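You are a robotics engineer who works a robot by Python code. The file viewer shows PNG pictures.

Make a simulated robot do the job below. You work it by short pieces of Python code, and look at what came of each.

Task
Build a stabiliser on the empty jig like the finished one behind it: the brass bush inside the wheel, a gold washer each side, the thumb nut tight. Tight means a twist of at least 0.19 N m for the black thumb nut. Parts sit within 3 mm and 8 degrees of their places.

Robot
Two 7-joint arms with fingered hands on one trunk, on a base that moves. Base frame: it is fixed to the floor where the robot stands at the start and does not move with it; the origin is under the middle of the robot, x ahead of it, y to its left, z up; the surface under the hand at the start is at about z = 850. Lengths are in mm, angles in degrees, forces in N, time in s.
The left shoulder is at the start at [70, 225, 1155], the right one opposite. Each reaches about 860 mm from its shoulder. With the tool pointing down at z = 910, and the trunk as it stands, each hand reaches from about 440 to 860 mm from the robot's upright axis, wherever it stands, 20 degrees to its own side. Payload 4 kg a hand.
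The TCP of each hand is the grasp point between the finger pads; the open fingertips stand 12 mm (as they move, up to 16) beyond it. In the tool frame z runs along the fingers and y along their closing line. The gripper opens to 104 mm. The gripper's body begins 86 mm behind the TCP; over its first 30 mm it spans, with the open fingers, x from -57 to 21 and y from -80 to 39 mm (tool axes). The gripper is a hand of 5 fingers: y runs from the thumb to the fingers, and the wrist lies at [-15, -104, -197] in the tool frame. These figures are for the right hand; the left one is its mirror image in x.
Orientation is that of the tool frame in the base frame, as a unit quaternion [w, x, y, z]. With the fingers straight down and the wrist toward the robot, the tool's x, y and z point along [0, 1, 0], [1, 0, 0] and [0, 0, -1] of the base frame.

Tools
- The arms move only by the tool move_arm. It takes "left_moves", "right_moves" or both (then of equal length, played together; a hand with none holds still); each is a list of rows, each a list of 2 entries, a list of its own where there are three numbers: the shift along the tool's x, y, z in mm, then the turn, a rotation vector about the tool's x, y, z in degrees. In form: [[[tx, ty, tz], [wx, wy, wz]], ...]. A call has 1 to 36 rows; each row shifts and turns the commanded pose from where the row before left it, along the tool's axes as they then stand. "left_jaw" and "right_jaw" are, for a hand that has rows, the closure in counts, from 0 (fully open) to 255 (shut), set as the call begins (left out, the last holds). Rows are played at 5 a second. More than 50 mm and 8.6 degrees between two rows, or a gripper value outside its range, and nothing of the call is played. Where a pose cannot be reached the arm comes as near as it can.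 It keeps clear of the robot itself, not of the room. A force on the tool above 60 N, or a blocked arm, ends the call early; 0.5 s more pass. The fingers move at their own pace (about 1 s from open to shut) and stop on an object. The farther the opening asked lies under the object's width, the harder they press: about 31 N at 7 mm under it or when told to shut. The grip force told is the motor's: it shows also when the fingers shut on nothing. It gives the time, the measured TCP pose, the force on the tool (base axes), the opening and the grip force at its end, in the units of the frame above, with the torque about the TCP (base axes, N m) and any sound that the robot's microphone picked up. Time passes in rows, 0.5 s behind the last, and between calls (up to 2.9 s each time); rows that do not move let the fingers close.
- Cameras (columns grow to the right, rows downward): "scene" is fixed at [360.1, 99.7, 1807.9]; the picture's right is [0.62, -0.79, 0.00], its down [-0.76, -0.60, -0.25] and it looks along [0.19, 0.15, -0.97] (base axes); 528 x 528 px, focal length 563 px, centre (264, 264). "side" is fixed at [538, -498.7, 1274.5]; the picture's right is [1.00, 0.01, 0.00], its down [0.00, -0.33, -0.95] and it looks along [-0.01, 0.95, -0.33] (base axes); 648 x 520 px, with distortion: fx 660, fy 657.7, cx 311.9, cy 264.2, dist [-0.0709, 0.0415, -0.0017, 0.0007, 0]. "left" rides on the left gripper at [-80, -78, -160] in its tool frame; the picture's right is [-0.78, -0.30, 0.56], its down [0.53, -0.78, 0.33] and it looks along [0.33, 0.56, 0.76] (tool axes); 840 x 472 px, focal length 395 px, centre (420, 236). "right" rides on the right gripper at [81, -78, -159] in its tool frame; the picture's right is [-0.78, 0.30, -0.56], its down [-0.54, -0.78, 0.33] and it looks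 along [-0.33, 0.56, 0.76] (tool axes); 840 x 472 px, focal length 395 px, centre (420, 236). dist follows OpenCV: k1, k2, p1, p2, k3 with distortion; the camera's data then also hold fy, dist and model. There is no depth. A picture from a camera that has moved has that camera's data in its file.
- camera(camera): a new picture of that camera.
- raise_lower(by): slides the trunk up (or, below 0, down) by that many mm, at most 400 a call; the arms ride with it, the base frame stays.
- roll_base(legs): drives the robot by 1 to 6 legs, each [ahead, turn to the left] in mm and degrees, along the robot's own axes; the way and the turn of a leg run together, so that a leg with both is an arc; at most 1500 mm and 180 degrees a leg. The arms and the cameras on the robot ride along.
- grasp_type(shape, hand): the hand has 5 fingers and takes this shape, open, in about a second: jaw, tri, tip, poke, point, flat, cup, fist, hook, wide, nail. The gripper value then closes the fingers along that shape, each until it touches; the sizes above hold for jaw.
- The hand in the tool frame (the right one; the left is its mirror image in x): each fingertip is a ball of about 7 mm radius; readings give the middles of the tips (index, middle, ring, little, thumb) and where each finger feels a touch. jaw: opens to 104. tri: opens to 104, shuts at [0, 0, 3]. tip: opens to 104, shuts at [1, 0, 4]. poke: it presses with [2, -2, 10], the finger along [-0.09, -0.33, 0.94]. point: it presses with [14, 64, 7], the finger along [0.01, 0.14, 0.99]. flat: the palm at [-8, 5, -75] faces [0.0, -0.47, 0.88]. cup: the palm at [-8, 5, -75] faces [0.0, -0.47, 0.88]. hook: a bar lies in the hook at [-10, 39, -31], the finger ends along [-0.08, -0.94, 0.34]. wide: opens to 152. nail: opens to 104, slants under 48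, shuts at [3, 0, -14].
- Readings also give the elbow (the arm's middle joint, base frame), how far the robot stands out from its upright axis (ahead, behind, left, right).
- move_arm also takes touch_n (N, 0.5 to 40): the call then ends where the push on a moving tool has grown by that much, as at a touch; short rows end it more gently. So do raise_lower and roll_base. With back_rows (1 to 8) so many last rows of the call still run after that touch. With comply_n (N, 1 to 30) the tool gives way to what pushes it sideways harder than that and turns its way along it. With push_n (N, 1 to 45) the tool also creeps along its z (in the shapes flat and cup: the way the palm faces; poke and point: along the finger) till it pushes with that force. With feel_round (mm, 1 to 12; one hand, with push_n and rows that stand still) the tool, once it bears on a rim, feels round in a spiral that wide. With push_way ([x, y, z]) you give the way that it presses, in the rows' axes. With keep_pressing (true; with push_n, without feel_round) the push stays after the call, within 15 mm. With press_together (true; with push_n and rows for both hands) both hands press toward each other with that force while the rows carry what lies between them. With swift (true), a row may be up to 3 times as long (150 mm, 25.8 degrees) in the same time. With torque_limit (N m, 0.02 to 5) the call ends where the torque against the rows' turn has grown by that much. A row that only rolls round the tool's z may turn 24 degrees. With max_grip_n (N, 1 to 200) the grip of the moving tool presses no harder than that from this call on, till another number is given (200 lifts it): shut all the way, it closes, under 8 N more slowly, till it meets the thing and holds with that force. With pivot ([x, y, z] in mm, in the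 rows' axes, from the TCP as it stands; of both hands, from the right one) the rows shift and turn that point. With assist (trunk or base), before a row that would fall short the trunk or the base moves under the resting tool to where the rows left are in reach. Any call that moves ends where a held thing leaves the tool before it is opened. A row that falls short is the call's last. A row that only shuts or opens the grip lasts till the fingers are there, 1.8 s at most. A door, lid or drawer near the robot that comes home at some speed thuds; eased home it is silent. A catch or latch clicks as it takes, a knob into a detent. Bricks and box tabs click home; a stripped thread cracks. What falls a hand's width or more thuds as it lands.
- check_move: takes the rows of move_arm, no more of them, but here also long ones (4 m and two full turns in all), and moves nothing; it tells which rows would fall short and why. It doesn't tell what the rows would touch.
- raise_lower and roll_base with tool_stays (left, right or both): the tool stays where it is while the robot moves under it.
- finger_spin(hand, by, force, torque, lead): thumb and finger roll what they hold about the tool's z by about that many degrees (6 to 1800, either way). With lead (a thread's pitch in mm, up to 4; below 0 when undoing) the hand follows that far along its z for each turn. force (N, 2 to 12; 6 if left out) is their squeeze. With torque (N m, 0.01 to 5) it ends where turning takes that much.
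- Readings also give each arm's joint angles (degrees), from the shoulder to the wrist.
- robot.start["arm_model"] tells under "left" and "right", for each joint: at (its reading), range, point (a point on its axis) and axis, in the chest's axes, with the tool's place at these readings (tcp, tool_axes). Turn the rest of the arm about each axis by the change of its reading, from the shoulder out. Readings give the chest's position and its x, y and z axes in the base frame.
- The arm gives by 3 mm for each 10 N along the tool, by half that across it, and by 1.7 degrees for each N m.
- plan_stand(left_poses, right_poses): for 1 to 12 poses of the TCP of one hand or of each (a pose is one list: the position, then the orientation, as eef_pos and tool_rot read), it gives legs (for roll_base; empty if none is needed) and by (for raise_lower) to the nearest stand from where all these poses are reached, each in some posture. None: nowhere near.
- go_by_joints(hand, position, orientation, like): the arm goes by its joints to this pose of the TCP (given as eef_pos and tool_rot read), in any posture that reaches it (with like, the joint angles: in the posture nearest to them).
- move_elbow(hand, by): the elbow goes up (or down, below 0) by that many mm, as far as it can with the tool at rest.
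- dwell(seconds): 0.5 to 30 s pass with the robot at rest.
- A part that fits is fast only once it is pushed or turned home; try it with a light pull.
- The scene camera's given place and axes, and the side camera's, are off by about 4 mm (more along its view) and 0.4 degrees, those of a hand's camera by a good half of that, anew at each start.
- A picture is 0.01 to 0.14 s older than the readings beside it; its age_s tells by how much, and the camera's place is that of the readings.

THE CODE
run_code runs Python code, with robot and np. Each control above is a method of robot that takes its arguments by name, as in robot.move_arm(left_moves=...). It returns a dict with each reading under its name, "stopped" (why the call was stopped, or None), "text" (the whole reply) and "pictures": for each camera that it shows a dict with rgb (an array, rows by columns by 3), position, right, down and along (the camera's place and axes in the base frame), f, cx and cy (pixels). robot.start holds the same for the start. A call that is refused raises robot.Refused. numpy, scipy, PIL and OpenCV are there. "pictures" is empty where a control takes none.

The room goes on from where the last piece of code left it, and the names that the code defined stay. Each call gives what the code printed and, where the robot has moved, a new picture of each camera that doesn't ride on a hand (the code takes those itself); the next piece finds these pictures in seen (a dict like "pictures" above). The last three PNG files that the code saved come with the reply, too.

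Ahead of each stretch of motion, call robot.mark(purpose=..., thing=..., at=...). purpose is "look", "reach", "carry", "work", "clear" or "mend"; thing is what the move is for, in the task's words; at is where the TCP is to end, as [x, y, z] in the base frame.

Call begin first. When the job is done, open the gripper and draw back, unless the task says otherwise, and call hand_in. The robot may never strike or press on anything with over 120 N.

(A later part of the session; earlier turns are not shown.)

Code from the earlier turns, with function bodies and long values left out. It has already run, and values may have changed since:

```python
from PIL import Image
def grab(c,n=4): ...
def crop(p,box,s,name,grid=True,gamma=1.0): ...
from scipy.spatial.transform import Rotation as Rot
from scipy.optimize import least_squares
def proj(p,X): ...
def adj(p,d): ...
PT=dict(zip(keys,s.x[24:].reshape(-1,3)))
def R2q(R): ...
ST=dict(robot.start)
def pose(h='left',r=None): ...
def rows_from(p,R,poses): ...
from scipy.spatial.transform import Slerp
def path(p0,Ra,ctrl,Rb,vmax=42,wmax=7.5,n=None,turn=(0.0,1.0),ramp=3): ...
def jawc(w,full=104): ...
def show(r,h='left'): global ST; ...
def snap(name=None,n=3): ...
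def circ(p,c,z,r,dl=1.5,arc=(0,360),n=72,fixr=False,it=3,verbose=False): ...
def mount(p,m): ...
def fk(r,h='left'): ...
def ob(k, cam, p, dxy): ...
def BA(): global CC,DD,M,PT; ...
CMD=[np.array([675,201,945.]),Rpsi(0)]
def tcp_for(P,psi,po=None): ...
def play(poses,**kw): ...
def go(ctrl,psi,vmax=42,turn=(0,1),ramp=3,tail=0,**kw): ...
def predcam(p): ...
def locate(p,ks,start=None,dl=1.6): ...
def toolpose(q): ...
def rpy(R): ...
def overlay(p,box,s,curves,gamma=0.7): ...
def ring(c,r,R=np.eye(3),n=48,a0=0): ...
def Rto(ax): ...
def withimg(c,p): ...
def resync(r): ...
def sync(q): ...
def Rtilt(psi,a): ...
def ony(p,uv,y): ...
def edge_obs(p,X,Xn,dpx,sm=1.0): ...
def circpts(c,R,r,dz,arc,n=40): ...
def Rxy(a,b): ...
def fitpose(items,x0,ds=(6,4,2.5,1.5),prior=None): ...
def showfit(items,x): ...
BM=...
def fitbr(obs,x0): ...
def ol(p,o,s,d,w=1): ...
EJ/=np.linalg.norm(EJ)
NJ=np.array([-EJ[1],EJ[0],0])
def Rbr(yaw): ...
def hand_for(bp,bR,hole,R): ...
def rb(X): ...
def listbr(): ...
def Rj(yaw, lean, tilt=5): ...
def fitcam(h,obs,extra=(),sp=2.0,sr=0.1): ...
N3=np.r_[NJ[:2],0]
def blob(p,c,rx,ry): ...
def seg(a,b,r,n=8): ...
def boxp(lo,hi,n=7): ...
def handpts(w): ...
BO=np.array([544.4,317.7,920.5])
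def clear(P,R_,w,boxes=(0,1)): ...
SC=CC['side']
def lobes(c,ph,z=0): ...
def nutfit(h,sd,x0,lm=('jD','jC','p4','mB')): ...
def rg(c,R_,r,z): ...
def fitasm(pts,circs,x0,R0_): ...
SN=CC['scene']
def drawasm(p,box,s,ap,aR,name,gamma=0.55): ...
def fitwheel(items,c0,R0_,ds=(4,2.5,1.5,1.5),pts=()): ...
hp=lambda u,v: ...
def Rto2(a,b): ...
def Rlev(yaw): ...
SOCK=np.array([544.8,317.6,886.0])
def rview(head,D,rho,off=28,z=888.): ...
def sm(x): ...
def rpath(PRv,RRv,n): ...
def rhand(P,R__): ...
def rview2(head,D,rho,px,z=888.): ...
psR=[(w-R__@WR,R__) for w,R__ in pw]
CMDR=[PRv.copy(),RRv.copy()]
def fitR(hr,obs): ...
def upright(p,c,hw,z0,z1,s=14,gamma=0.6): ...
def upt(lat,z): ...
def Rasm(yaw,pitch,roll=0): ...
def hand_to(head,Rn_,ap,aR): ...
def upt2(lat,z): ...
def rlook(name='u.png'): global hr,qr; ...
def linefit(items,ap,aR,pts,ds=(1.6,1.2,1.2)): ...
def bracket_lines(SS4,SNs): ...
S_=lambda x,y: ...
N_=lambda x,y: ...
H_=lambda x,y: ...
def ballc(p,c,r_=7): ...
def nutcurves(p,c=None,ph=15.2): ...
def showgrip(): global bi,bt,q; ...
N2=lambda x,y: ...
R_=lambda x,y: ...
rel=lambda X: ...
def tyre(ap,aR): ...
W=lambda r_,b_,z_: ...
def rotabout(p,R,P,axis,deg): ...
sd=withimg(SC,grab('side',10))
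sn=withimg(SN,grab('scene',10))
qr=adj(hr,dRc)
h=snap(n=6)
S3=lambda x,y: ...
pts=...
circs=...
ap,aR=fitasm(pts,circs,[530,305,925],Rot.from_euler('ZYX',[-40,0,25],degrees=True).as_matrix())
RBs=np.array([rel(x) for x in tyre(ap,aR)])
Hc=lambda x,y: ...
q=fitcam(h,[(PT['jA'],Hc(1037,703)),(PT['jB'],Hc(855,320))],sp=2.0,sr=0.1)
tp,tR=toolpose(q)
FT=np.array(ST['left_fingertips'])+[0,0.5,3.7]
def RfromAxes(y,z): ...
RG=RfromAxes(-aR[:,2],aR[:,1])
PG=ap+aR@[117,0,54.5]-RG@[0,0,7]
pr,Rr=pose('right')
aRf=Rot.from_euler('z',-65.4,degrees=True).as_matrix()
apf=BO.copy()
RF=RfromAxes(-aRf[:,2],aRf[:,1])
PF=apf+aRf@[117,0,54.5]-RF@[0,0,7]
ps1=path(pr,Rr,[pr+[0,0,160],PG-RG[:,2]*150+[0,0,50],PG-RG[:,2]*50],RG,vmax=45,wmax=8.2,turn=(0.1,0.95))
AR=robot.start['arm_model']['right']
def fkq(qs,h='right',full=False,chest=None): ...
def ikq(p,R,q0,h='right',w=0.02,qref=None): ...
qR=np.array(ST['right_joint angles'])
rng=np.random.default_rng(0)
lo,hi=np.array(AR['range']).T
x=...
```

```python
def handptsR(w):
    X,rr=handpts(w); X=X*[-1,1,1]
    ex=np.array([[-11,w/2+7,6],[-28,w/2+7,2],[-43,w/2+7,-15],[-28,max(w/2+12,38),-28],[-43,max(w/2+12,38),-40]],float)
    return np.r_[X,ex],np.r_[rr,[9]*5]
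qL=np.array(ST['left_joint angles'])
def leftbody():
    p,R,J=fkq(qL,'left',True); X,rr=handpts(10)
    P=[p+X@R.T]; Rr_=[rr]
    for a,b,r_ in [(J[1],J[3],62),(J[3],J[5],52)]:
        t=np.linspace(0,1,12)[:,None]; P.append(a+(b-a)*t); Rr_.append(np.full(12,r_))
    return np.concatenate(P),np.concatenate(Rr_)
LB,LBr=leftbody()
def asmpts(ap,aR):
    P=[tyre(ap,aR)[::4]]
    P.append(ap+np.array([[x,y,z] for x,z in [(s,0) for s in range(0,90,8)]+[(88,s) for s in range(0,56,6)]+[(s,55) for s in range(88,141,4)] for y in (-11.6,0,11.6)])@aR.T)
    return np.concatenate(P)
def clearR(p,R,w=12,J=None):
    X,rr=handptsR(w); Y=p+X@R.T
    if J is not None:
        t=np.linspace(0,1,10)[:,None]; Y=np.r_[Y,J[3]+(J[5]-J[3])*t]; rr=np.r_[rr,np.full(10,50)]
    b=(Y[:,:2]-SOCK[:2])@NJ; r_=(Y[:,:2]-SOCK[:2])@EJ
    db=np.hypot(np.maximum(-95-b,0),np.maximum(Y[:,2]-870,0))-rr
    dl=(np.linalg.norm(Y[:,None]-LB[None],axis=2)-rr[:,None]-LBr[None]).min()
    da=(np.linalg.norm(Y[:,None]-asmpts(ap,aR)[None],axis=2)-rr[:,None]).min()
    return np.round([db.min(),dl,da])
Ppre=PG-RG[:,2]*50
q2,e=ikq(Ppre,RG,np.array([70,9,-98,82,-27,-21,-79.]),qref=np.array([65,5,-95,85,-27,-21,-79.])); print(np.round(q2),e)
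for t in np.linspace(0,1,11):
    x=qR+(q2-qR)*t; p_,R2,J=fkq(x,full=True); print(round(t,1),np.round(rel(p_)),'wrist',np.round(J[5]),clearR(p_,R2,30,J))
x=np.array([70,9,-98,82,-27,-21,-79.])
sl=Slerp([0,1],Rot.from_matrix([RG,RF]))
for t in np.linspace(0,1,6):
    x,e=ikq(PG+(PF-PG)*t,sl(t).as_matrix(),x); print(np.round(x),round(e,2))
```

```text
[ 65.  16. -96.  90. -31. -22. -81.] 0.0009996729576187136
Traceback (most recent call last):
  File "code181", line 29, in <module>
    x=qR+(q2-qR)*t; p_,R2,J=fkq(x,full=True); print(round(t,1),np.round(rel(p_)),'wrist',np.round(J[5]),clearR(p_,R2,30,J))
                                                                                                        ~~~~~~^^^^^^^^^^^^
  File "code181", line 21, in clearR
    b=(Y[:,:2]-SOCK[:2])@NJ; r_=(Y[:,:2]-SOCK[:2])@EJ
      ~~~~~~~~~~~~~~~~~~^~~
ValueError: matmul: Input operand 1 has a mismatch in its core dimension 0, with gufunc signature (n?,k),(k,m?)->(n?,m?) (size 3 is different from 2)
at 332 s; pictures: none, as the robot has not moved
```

```python
def clearR(p,R,w=12,J=None):
    X,rr=handptsR(w); Y=p+X@R.T
    if J is not None:
        t=np.linspace(0,1,10)[:,None]; Y=np.r_[Y,J[3]+(J[5]-J[3])*t]; rr=np.r_[rr,np.full(10,50)]
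    b=(Y-SOCK)@N3
    db=np.hypot(np.maximum(-95-b,0),np.maximum(Y[:,2]-870,0))-rr
    dl=(np.linalg.norm(Y[:,None]-LB[None],axis=2)-rr[:,None]-LBr[None]).min()
    da=(np.linalg.norm(Y[:,None]-asmpts(ap,aR)[None],axis=2)-rr[:,None]).min()
    return np.round([db.min(),dl,da])
def simq(qa,qb,w=30):
    for t in np.linspace(0,1,11):
        x=qa+(qb-qa)*t; p_,R2,J=fkq(x,full=True); print(round(t,1),np.round(rel(p_)),np.round(p_),'wrist',np.round(J[5]),'cam',np.round(p_+R2@[81,-78,-159]),clearR(p_,R2,w,J))
simq(qR,q2)
x=np.array([70,9,-98,82,-27,-21,-79.])
sl=Slerp([0,1],Rot.from_matrix([RG,RF]))
for t in np.linspace(0,1,6):
    x,e=ikq(PG+(PF-PG)*t,sl(t).as_matrix(),x); print(np.round(x),round(e,2))
```

```text
0.0 [  32. -193.  760.] [383. 208. 760.] wrist [286. 139. 949.] cam [238. 214. 890.] [ 42. 109.  84.]
0.1 [  12. -222.  746.] [348. 214. 746.] wrist [303. 127. 946.] cam [244. 208. 911.] [ 60. 132.  97.]
0.2 [ -10. -248.  750.] [316. 224. 750.] wrist [320. 114. 945.] cam [261. 203. 935.] [ 69. 147. 114.]
0.3 [ -31. -262.  770.] [293. 236. 770.] wrist [337. 101. 943.] cam [289. 195. 961.] [ 79. 141. 118.]
0.4 [ -46. -262.  804.] [287. 250. 804.] wrist [354.  88. 943.] cam [327. 183. 983.] [ 79. 127. 105.]
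0.5 [ -51. -245.  845.] [301. 262. 845.] wrist [370.  73. 943.] cam [372. 165. 998.] [ 64. 113.  90.]
0.6 [ -43. -211.  887.] [335. 269. 887.] wrist [385.  58. 944.] cam [ 420.  139. 1005.] [ 47. 100.  77.]
0.7 [ -18. -166.  923.] [387. 265. 923.] wrist [400.  43. 945.] cam [ 466.  105. 1002.] [31. 75. 56.]
0.8 [  24. -115.  949.] [450. 248. 949.] wrist [415.  27. 947.] cam [505.  65. 991.] [18. 26. 28.]
0.9 [ 82. -67. 959.] [519. 215. 959.] wrist [429.  10. 950.] cam [533.  21. 973.] [ 7. 14. 33.]
1.0 [152. -28. 955.] [583. 167. 955.] wrist [442.  -7. 954.] cam [547. -24. 951.] [ 0. 63. 33.]
[ 70.   9. -98.  82. -27. -21. -79.] 0.0
[  77.    7. -104.   86.  -11.  -32.  -83.] 0.01
[  81.    4. -106.   89.    3.  -42.  -86.] 0.0
[  84.    1. -106.   89.   15.  -50.  -89.] 0.0
[  86.   -3. -105.   88.   25.  -57.  -91.] 0.0
[  88.   -7. -103.   84.   34.  -64.  -93.] 0.0
at 332 s; pictures: none, as the robot has not moved
```

```python
dH=np.array([RG[0,2],RG[1,2],0]); dH/=np.linalg.norm(dH)
X,rr=handptsR(40); Y=PG+X@RG.T; i=(Y[:,2]-rr).argmin(); print('lowest at grip',rel(Y[i]),rr[i],X[i])
for back,up in [(110,25),(140,40)]:
    Ppre=PG-dH*back+[0,0,up]
    q2,e=ikq(Ppre,RG,np.array([70,9,-98,82,-27,-21,-79.]),qref=np.array([65,5,-95,85,-27,-21,-79.])); print(back,up,np.round(q2),e)
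    simq(qR,q2)
```

```text
lowest at grip [125.18 -90.34 887.56] 0.0 [ -57.   39. -116.]
110 25 [  72.   28. -100.  108.  -24.  -29.  -84.] 0.004714973496075822
0.0 [  32. -193.  760.] [383. 208. 760.] wrist [286. 139. 949.] cam [238. 214. 890.] [ 42. 109.  84.]
0.1 [  15. -228.  749.] [344. 209. 749.] wrist [302. 120. 949.] cam [242. 200. 914.] [ 64. 135. 101.]
0.2 [  -3. -260.  757.] [307. 212. 757.] wrist [318. 100. 951.] cam [256. 187. 943.] [ 79. 152. 122.]
0.3 [ -19. -281.  785.] [281. 218. 785.] wrist [333.  81. 953.] cam [281. 171. 974.] [ 94. 150. 132.]
0.4 [ -30. -287.  826.] [271. 225. 826.] wrist [347.  61. 957.] cam [ 316.  153. 1002.] [103. 140. 128.]
0.5 [ -31. -275.  875.] [282. 231. 875.] wrist [360.  40. 963.] cam [ 358.  129. 1022.] [ 98. 131. 122.]
0.6 [ -18. -247.  924.] [313. 231. 924.] wrist [371.  20. 969.] cam [ 403.   98. 1034.] [ 91. 121. 118.]
0.7 [  11. -205.  966.] [363. 222. 966.] wrist [382.  -0. 976.] cam [ 445.   61. 1036.] [ 84. 101. 104.]
0.8 [  56. -159.  995.] [424. 200. 995.] wrist [391. -21. 984.] cam [ 480.   17. 1029.] [77. 69. 96.]
0.9 [ 116. -116. 1007.] [ 488.  164. 1007.] wrist [399. -41. 993.] cam [ 502.  -30. 1016.] [70. 54. 84.]
1.0 [ 187.  -84. 1003.] [ 546.  113. 1003.] wrist [ 405.  -61. 1002.] cam [ 511.  -79. 1000.] [64. 98. 79.]
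140 40 [  74.   33. -100.  115.  -22.  -30.  -85.] 0.0058121474756642625
0.0 [  32. -193.  760.] [383. 208. 760.] wrist [286. 139. 949.] cam [238. 214. 890.] [ 42. 109.  84.]
0.1 [  17. -229.  749.] [343. 207. 749.] wrist [302. 117. 950.] cam [241. 197. 915.] [ 66. 136. 103.]
0.2 [   1. -263.  759.] [306. 207. 759.] wrist [318.  94. 952.] cam [255. 180. 945.] [ 82. 154. 125.]
0.3 [ -13. -288.  789.] [278. 210. 789.] wrist [332.  71. 956.] cam [279. 162. 978.] [ 99. 154. 138.]
0.4 [ -21. -296.  833.] [267. 214. 833.] wrist [345.  49. 962.] cam [ 313.  140. 1007.] [112. 147. 137.]
0.5 [ -20. -286.  884.] [276. 217. 884.] wrist [356.  26. 969.] cam [ 354.  113. 1029.] [110. 142. 135.]
0.6 [  -5. -260.  935.] [306. 214. 935.] wrist [366.   3. 977.] cam [ 397.   80. 1043.] [107. 133. 136.]
0.7 [  25. -221.  978.] [354. 203. 978.] wrist [374. -20. 985.] cam [ 437.   41. 1047.] [103. 119. 125.]
0.8 [  71. -178. 1008.] [ 413.  179. 1008.] wrist [381. -42. 995.] cam [ 469.   -5. 1041.] [ 98.  86. 123.]
0.9 [ 132. -138. 1022.] [ 474.  140. 1022.] wrist [ 385.  -65. 1006.] cam [ 489.  -54. 1029.] [ 95.  78. 110.]
1.0 [ 202. -110. 1018.] [ 529.   88. 1018.] wrist [ 388.  -86. 1017.] cam [ 494. -104. 1015.] [ 90. 119. 111.]
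at 332 s; pictures: none, as the robot has not moved
```

```python
def R2q(R):
    x,y,z,w=Rot.from_matrix(R).as_quat(); return [float(w),float(x),float(y),float(z)]
robot.mark(purpose="mend",thing="bracket",at=[float(v) for v in PG])
r=robot.go_by_joints(hand='right',position=[float(v) for v in Ppre],orientation=R2q(RG),like=[float(v) for v in q2])
show(r,'right'); print(r['right_joint angles'],r['left_force'],r['left_eef_pos'],r['chest position'])
r=robot.grasp_type(shape='tri',hand='right'); show(r,'right'); print(r['left_force'])
CMDR[0],CMDR[1]=Ppre.copy(),RG.copy()
hr=grab('right',6); Image.fromarray((255*(hr['rgb']/255.)**0.8).astype(np.uint8)).resize((1680,944),Image.BICUBIC).save('c.png')
sd=withimg(SC,grab('side',6)); drawasm(sd,(240,240,480,440),5,ap,aR,'a.png')
```

```text
t 336.7 stop None | pos [ 530.1   88.4 1018.2] rpy [176.39  61.8   52.11] F [0.0, -1.2, 0.0] T [-0.01, -0.01, 0.01] w 11.1 gf 0.0
    right_fingertips: [[6.0, 12.2, 4.6], [-11.4, 11.3, 3.8], [-27.0, 13.0, 1.4], [-43.7, 15.1, -11.9], [-0.2, -12.8, 2.2]]
[74.8, 32.8, -101.2, 114.8, -22.8, -30.0, -83.4] [-6.4, 8.6, 0.5] [530.6, 318.2, 930.2] [-1.9, 1.3, 1166.6]
t 337.7 stop None | pos [ 530.1   88.3 1018.3] rpy [176.39  61.8   52.11] F [0.2, 0.1, 0.0] T [0.04, 0.03, -0.01] w 97.7 gf 0.0
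    right_fingertips: [[8.1, 56.4, 3.2], [-8.6, 57.4, 3.9], [-25.8, -7.6, -51.7], [-35.8, -9.6, -59.3], [0.4, -58.6, 2.3]]
[-6.3, 7.8, 1.6]
at 339 s; pictures: scene, side, c.png, a.png
```

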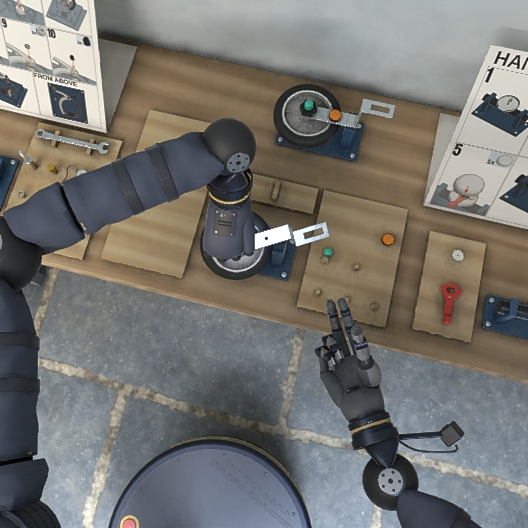

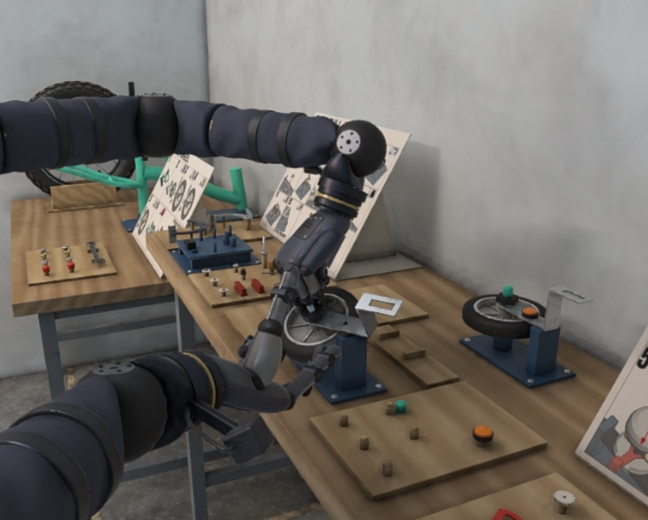

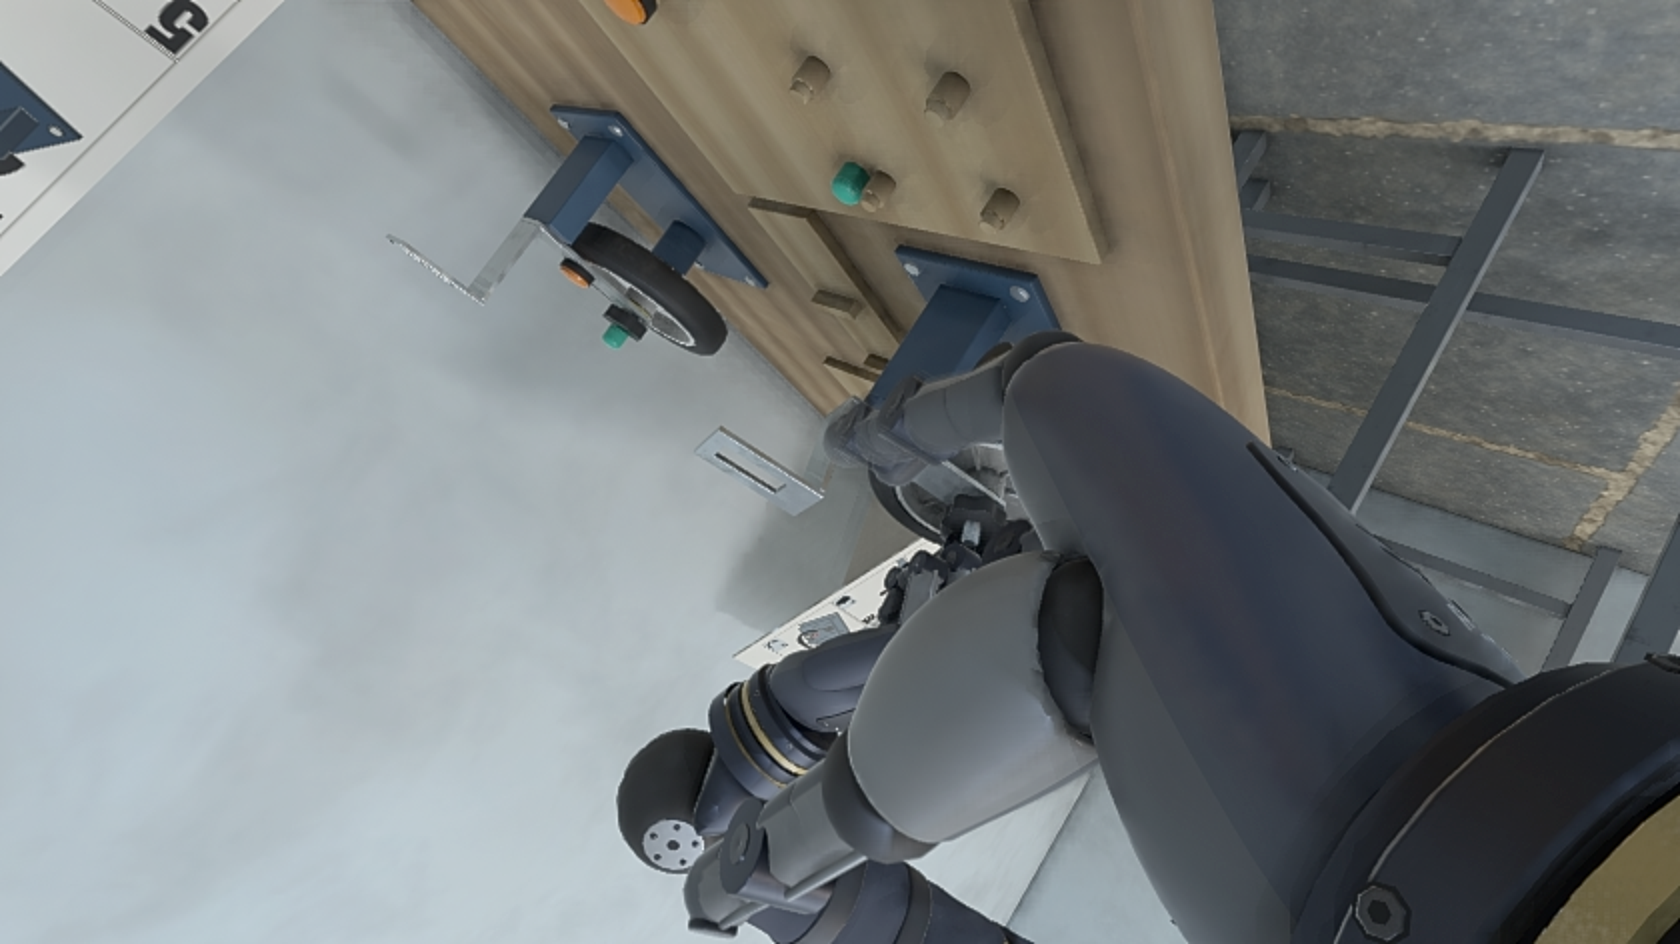

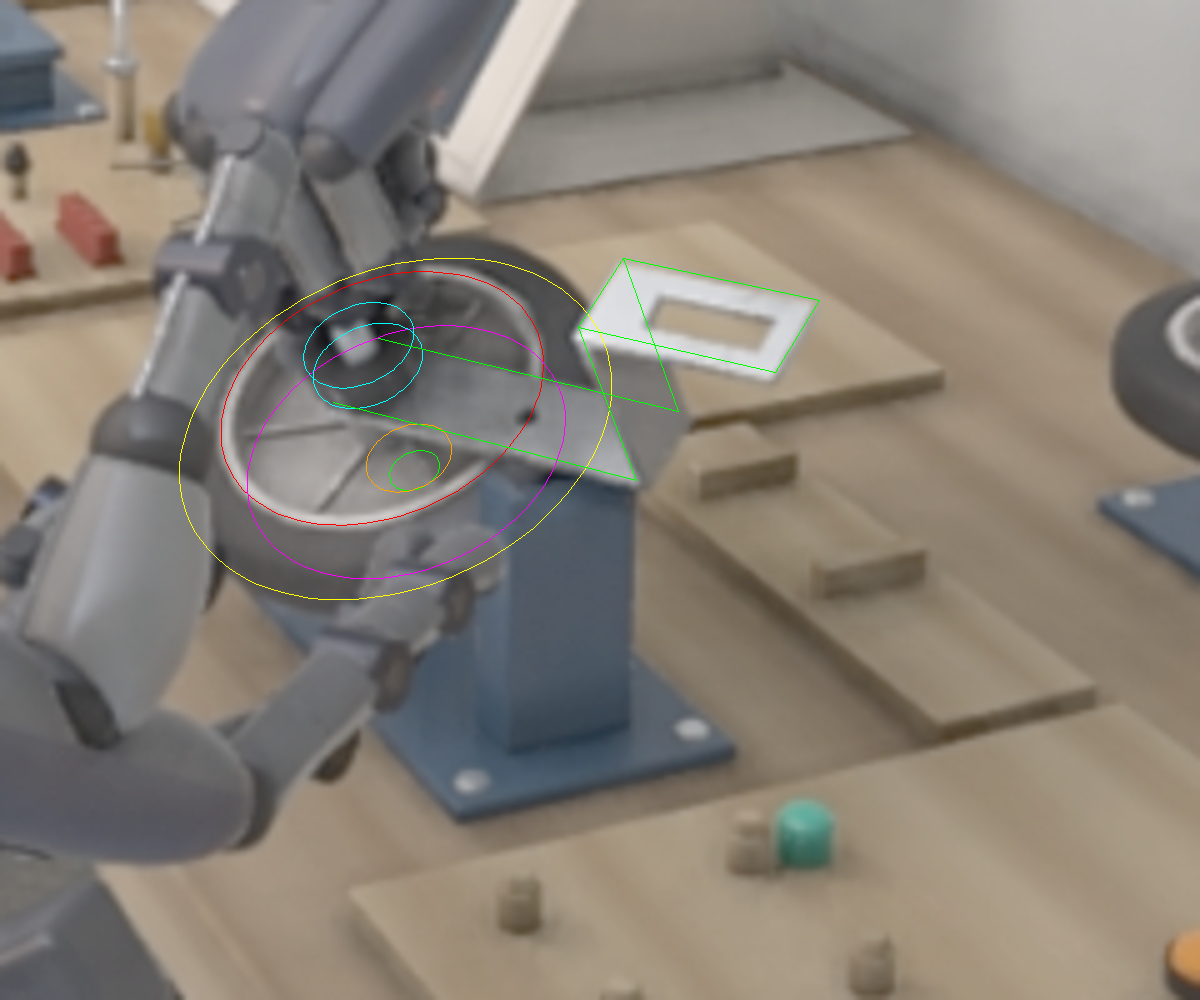

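```python
def playR(poses,**kw):
    rows=rows_from(CMDR[0],CMDR[1],poses)
    r=show(robot.move_arm(right_moves=rows,**kw),'right')
    CMDR[0],CMDR[1]=np.array(poses[-1][0],float),poses[-1][1]
    print('   cmdR',CMDR[0],'left F',r['left_force'],r.get('left_mean force'))
    return r
PG1=ap+aR@[117,0,54.5]-[0,0,1.0]-RG@[0,0,6.0]
psr=path(CMDR[0],CMDR[1],[PG1-dH*75+[0,0,8],PG1-dH*30-[0,0,6],PG1],RG,vmax=26,ramp=3)
print(len(psr),[clearR(p_,R2,40)[2] for p_,R2 in psr])
r=playR(psr,right_jaw=jawc(40))
sd=withimg(SC,grab('side',5)); sn=withimg(SN,grab('scene',5)); hr=grab('right',4)
def rballs(off=(0,0,3.5)):
    FT=np.array(ST['right_fingertips'])+off; return [CMDR[0]+CMDR[1]@FT[i] for i in (0,1,4)]
B3=rballs()
tabc=np.array([ap+aR@BM[k] for k in ['tFL','tFR','tBR','tBL','tFL']])
cv=lambda p:[(ballc(p,B3[0]),'red'),(ballc(p,B3[1]),'cyan'),(ballc(p,B3[2]),'yellow'),(tabc,'lime')]
overlay(sd,(320,260,420,350),12,cv(sd),gamma=0.65).save('a.png'); overlay(sn,(270,205,350,275),14,cv(sn),gamma=0.8).save('b.png')
overlay(hr,(320,200,520,420),5,cv(hr),gamma=0.7).save('c.png')
```

```text
9 [np.float64(104.0), np.float64(91.0), np.float64(72.0), np.float64(49.0), np.float64(28.0), np.float64(12.0), np.float64(0.0), np.float64(-6.0), np.float64(-4.0)]
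t 343.5 stop None | pos [608.3 205.5 978.7] rpy [176.39  61.8   52.11] F [-0.3, 0.0, -0.3] T [-0.01, -0.03, 0.02] w 38.8 gf 0.1
    right_fingertips: [[9.1, 27.1, 4.4], [-8.5, 27.6, 3.5], [-25.7, -7.3, -55.0], [-36.0, -7.2, -61.8], [-0.4, -28.1, 2.8]]
    right joints allow a turn about the tool's z of: [100.0, -100.0]
   cmdR [607.9  204.55 977.71] left F [-5.8, 8.1, -0.1] None
at 345 s; pictures: scene, side, a.png, b.png, c.png
```

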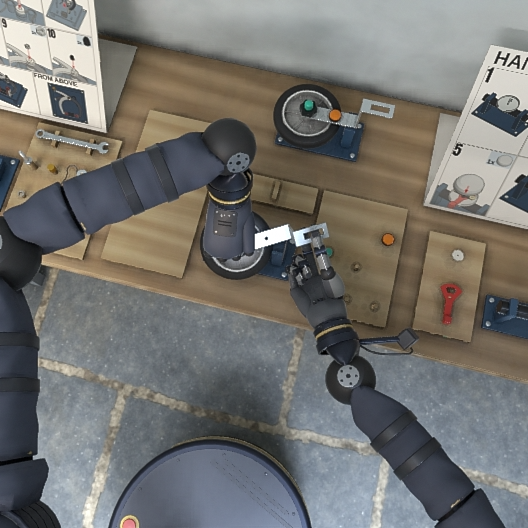

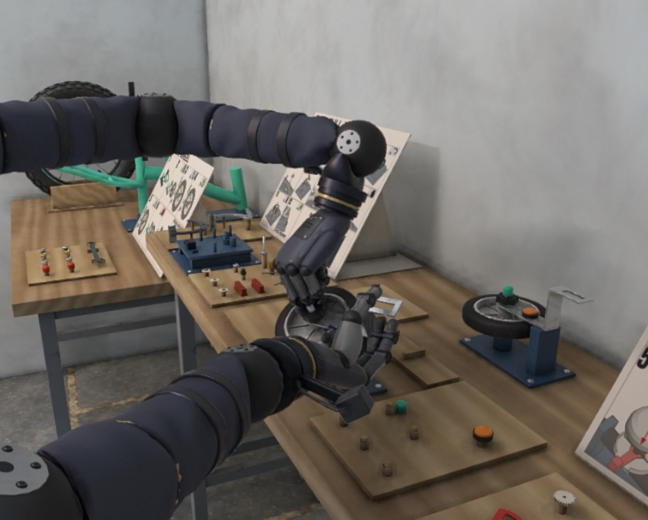

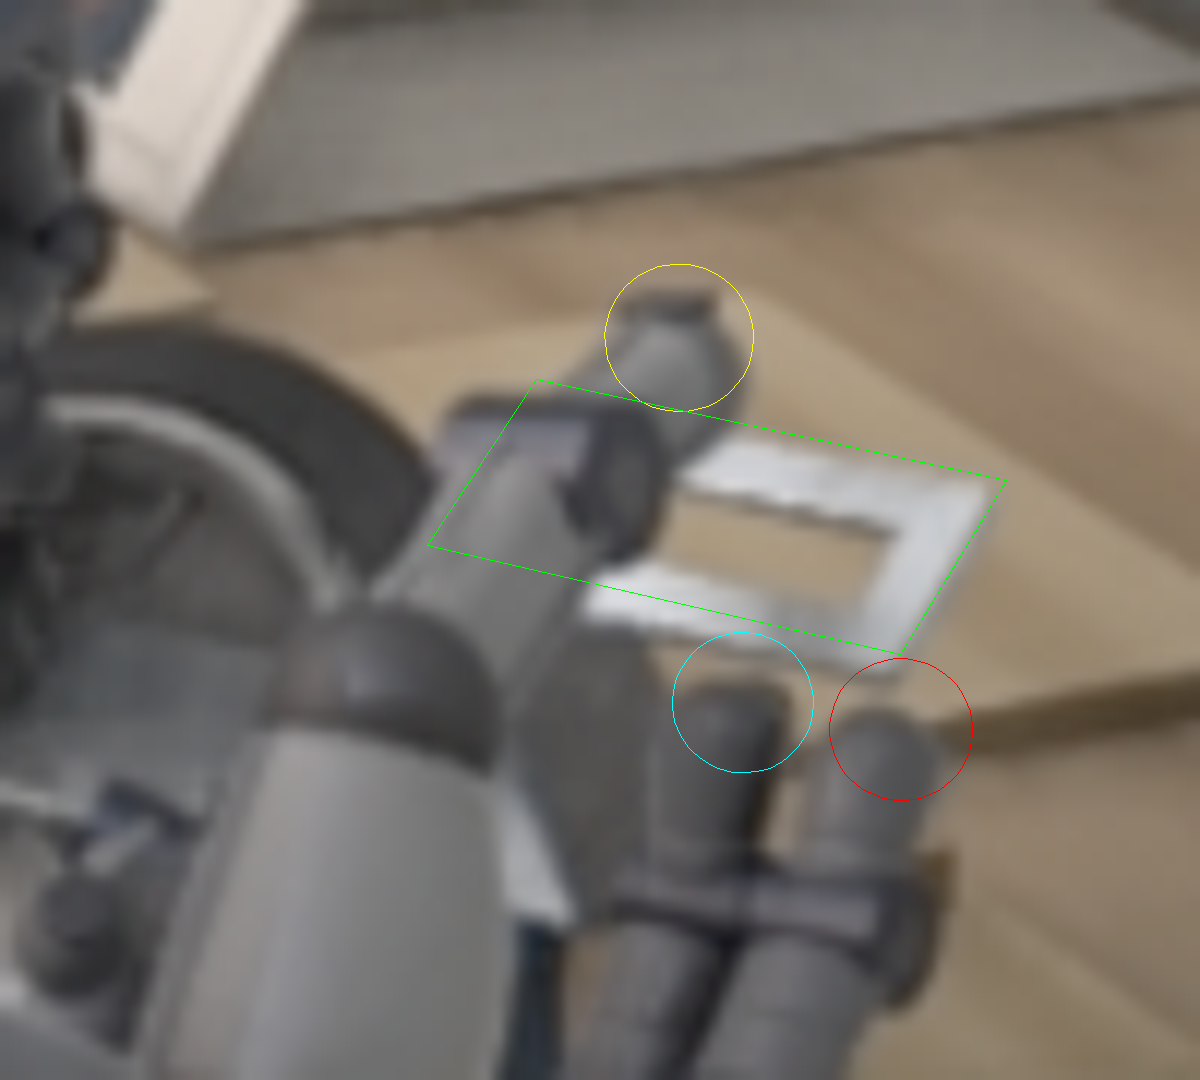

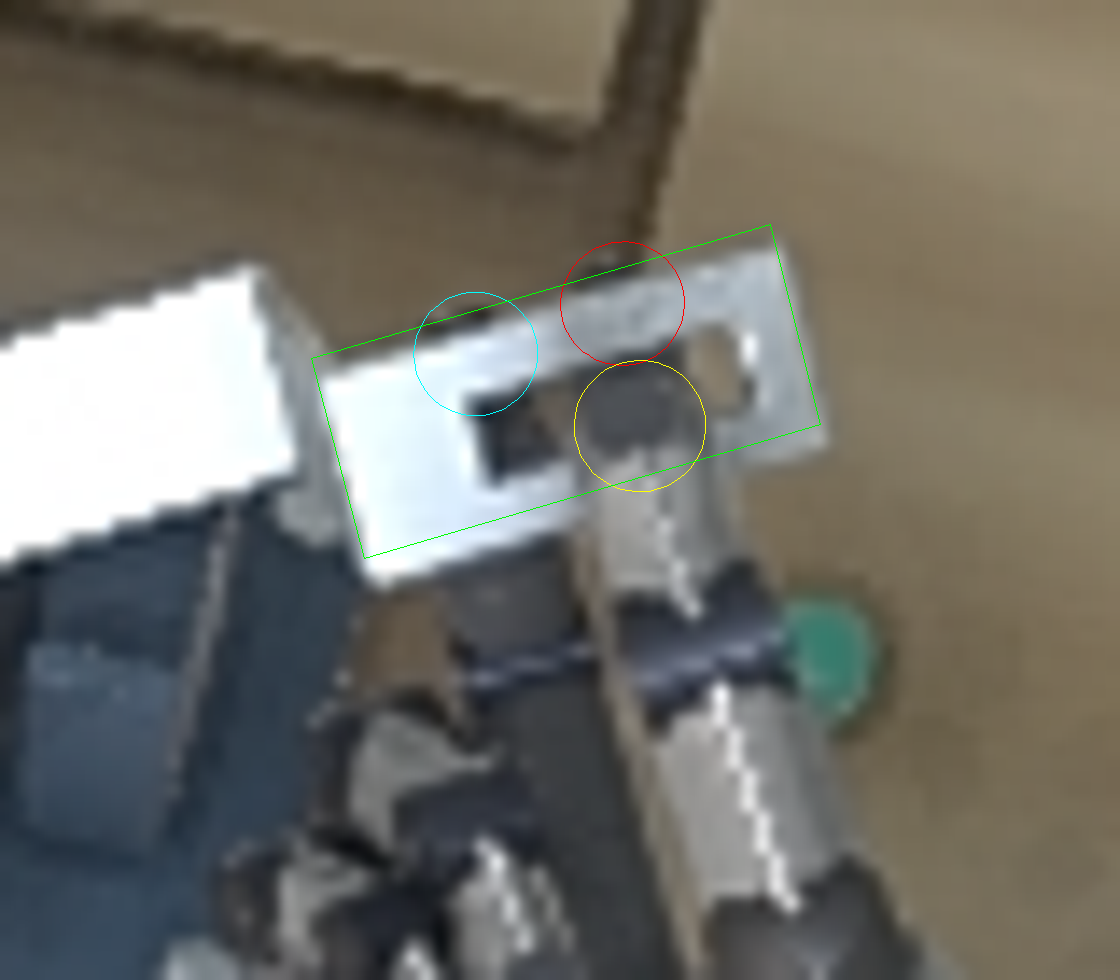

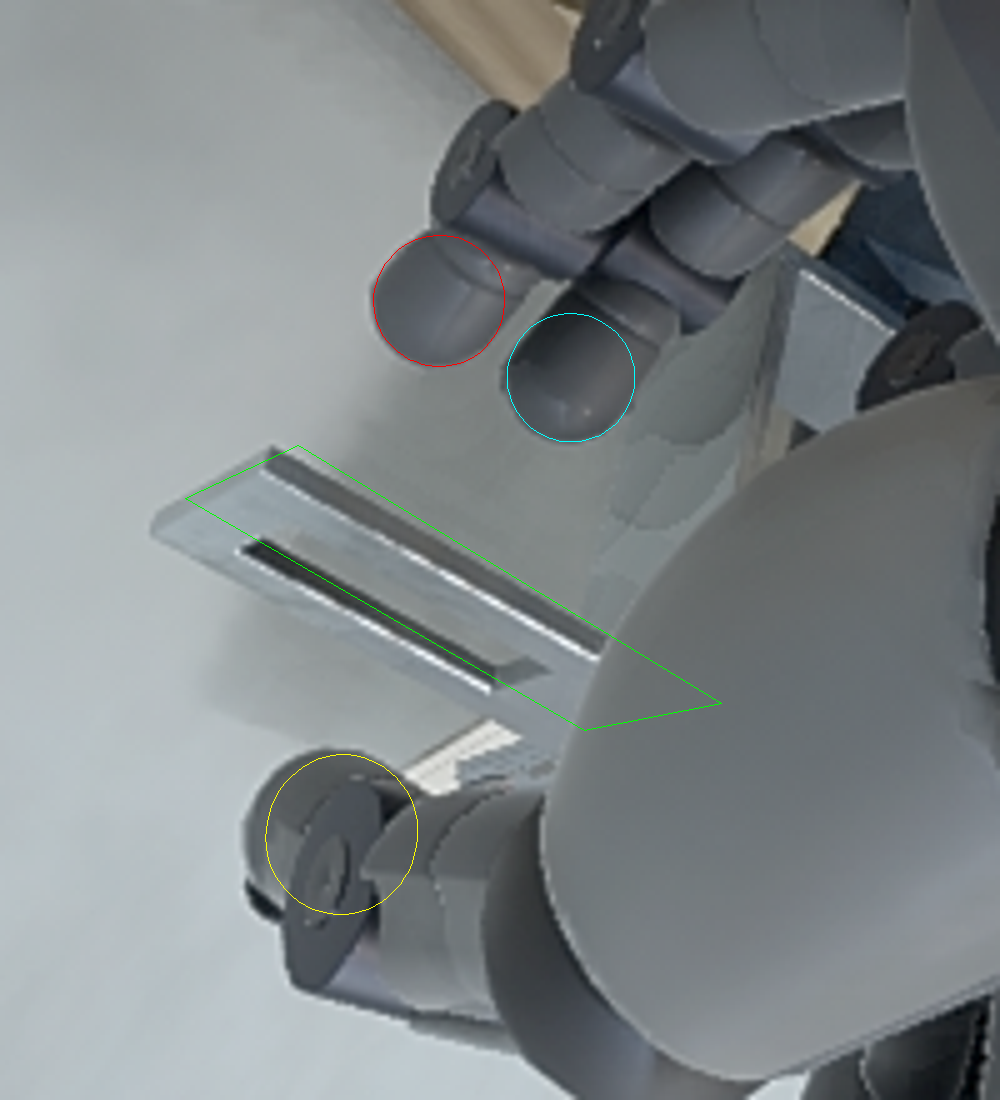

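```python
S4=lambda x,y: np.array([320+x/12-0.4,260+y/12]); N4=lambda x,y: np.array([270+x/14,205+y/14]); R4=lambda x,y: np.array([320+x/5,200+y/5])
FTr=np.array(ST['right_fingertips'])+[0,0,3.5]
tab_obs=[(sd,'tBR',S4(995,492)),(sd,'tFR',S4(885,675)),(sn,'tBR',N4(780,243)),(sn,'tFR',N4(828,443)),(sn,'tBL',N4(322,380)),(sn,'tFL',N4(372,585)),(sn,'iB',N4(258,262))]
tab_r=[('tFR',R4(262,470)),('tBR',R4(150,535)),('sBR',R4(238,552)),('sBL',R4(492,692))]
ball_s=[(0,S4(872,775)),(1,S4(722,750))]
def f(x):
    A=Rot.from_rotvec(np.radians(x[3:6])).as_matrix()@aR; a=ap+aR@[117,0,54.5]+x[:3]-A@[117,0,54.5]; d=x[6:9]
    qq=adj(hr,np.r_[d,0,0,0]); o=[x[3:6]/1.5]
    o+=[(proj(p,a+A@np.array(BM[k],float))-uv)/0.4 for p,k,uv in tab_obs]
    o+=[(proj(qq,a+A@np.array(BM[k],float))-uv)/1.0 for k,uv in tab_r]
    o+=[(proj(sd,CMDR[0]+d+CMDR[1]@FTr[i])-uv)/0.7 for i,uv in ball_s]
    o+=[(proj(sn,CMDR[0]+d+CMDR[1]@FTr[0])-N4(612,320))/0.8]
    return np.concatenate(o)
s=least_squares(f,np.zeros(9),loss='soft_l1'); print(s.x,np.round(s.fun,1))
tabC=ap+aR@[117,0,54.5]+s.x[:3]; dHand=s.x[6:9]
print('tab centre in tool',CMDR[1].T@(tabC-(CMDR[0]+dHand)))
```

```text
[-1.23 -2.16 -1.01  2.01 -3.07 -0.73 -1.98 -0.07 -4.87] [ 1.3 -2.  -0.5  0.3 -0.3  1.7 -0.   0.1  1.3 -0.   0.9 -0.5  0.3 -0.3 -1.2 -1.3  1.3  0.2  0.7 -0.5  0.2 -0.1 -0.3 -0.1 -1.1  1.4 -0.   0.5 -0.3
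 -0.3  0.9]
tab centre in tool [ 1.96 -4.83  7.13]
at 345 s; pictures: none, as the robot has not moved
```

```python
Pg=CMDR[0]+CMDR[1]@[2.0,-4.8,1.2]
r=playR([(CMDR[0]+(Pg-CMDR[0])*0.6,RG),(Pg,RG),(Pg,RG)],right_jaw=jawc(14))
r=playR([(Pg,RG)]*4,right_jaw=255,max_grip_n=18)
sd=withimg(SC,grab('side',5)); sn=withimg(SN,grab('scene',5)); hr=grab('right',4)
crop(sd,(260,260,420,380),8,'a.png',gamma=0.65); crop(sn,(190,205,340,295),9,'b.png',gamma=0.8); crop(hr,(320,200,520,420),5,'c.png',gamma=0.7)
```

```text
t 348.1 stop None | pos [611.6 199.5 982.4] rpy [175.87  62.09  50.77] F [3.0, -3.6, -0.6] T [-0.03, -0.09, 0.07] w 12.7 gf 0.1
    right_fingertips: [[7.9, 10.1, 2.7], [-8.8, 12.0, 3.5], [-24.9, -7.2, -57.9], [-37.8, -8.3, -63.0], [1.1, -7.9, 0.7]]
    right joints allow a turn about the tool's z of: [100.0, -100.0]
   cmdR [608.73 202.51 982.57] left F [-9.6, 12.8, 0.2] None
t 350.8 stop None | pos [607.9 201.5 982.7] rpy [176.35  61.85  51.41] F [0.3, -0.9, 0.1] T [0.02, -0.01, 0.01] w 0.0 gf 17.8
    right_mean force: [0.06, -0.2, -0.16]
    right_fingertips: [[8.4, 6.5, 3.5], [-11.5, -1.9, 1.1], [-24.3, -7.1, -63.9], [-35.8, -6.4, -68.8], [-0.5, 2.7, 1.0]]
    right joints allow a turn about the tool's z of: [100.0, -100.0]
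   cmdR [608.73 202.51 982.57] left F [0.4, -1.3, 1.5] [-1.38, 2.41, 1.28]
at 351 s; pictures: scene, side, a.png, b.png, c.png
```

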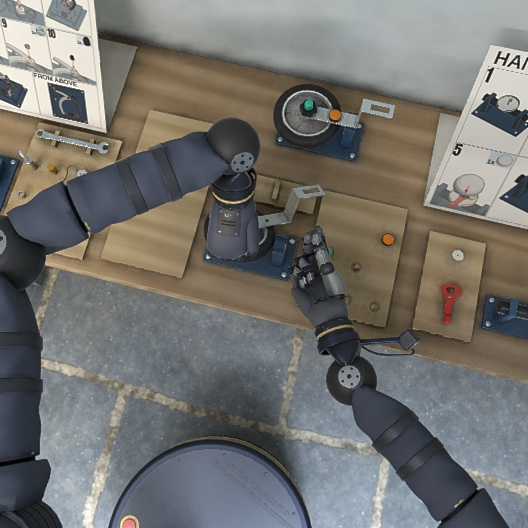

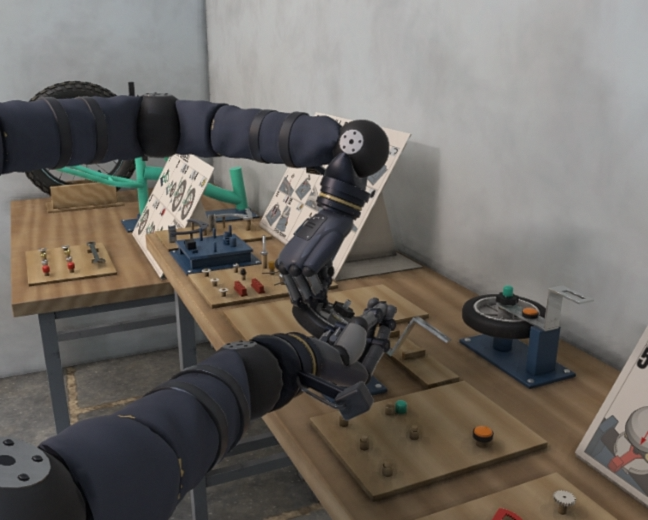

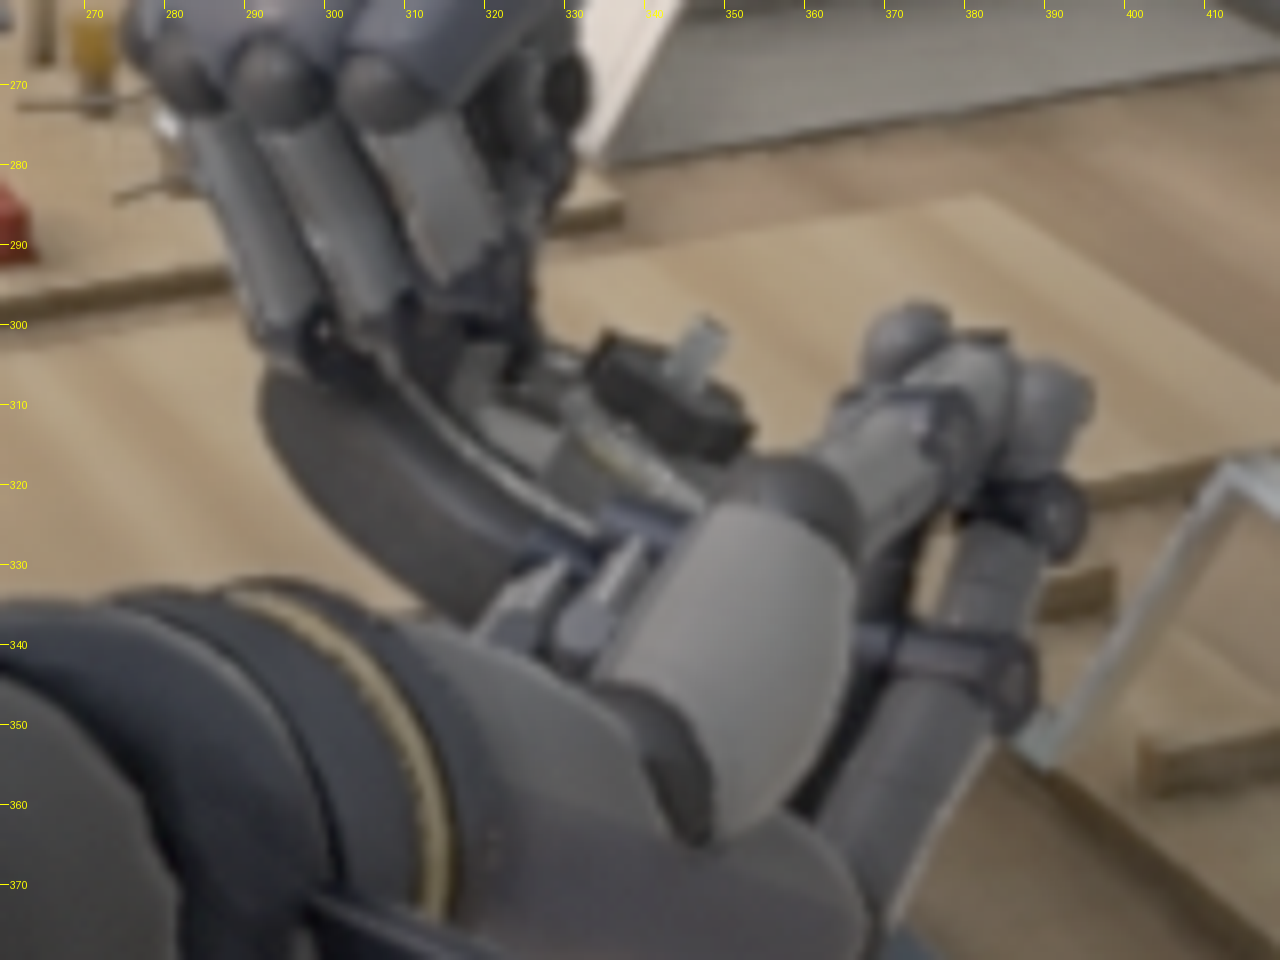

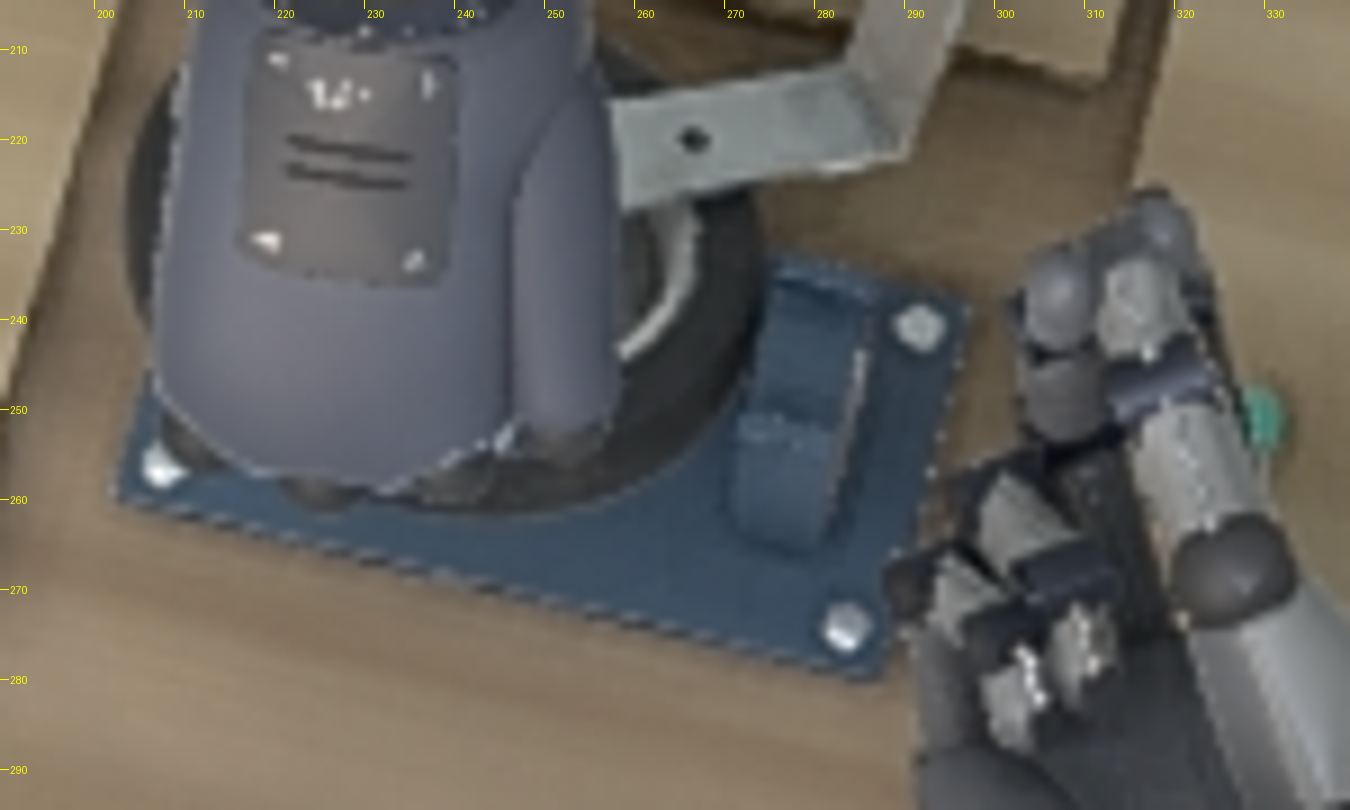

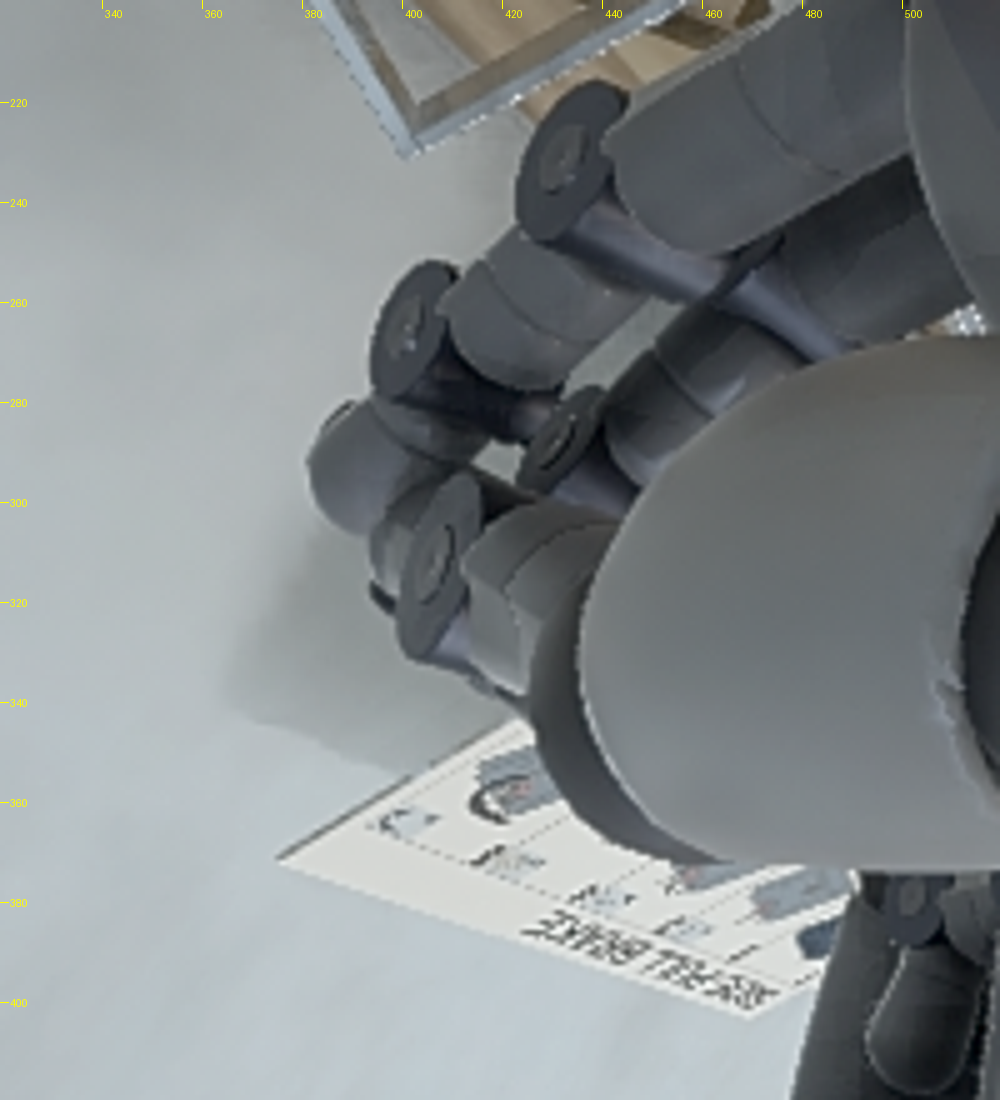

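```python
print(r['text'])
sd=withimg(SC,grab('side',8)); sn=withimg(SN,grab('scene',8)); hr=grab('right',6); h=snap(n=6)
crop(sd,(280,280,470,410),8,'a.png',gamma=0.65); crop(sn,(190,165,340,295),8,'b.png',gamma=0.8)
Image.fromarray((255*(h['rgb']/255.)**0.7).astype(np.uint8)).resize((1680,944),Image.BICUBIC).save('c.png')
```

```text
t: 350.8
left_eef_pos: [533.5, 313.8, 930.3]
left_tool_rot: [-0.078, 0.86, -0.499, 0.07]
left_force: [0.4, -1.3, 1.5]
left_mean force: [-1.38, 2.41, 1.28]
left_ft_torque: [-0.08, 0.01, 0.0]
left_grip_width: 0.0
left_grip_force: 28.1
left_shape: tip
left_fingertips: [[-4.6, -16.8, -4.8], [9.8, -2.2, -58.2], [25.1, -5.0, -65.1], [36.1, -5.7, -70.1], [5.1, 5.1, -3.9]]
left_touch: [-, [10.1, 22.0, -25.0], -, -, -]
left_joint angles: [88.7, 48.5, -91.8, 74.9, 112.2, -99.2, -123.4]
left_elbow: [303.8, 459.9, 1160.1]
right_eef_pos: [607.9, 201.5, 982.7]
right_tool_rot: [0.815, -0.494, 0.144, -0.268]
right_force: [0.3, -0.9, 0.1]
right_mean force: [0.06, -0.2, -0.16]
right_ft_torque: [0.02, -0.01, 0.01]
right_grip_width: 0.0
right_grip_force: 17.8
right_shape: tri
right_fingertips: [[8.4, 6.5, 3.5], [-11.5, -1.9, 1.1], [-24.3, -7.1, -63.9], [-35.8, -6.4, -68.8], [-0.5, 2.7, 1.0]]
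right_joint angles: [70.6, 9.5, -97.5, 82.8, -25.1, -22.0, -80.5]
right_elbow: [380.1, -261.4, 1053.5]
right joints allow a turn about the tool's z of: [100.0, -100.0]
trunk travel left (down, up): [-662.0, 278.0]
robot x, y, heading: [-1.7, 1.5, -0.0]
stands out: [649.0, 270.0, 524.0, 325.0]
chest position: [0.5, 0.5, 1166.3]
chest axes: [[1.0, 0.0001, -0.0001], [-0.0001, 1.0, 0.0001], [0.0001, -0.0001, 1.0]]
at 351 s; pictures: a.png, b.png, c.png
```

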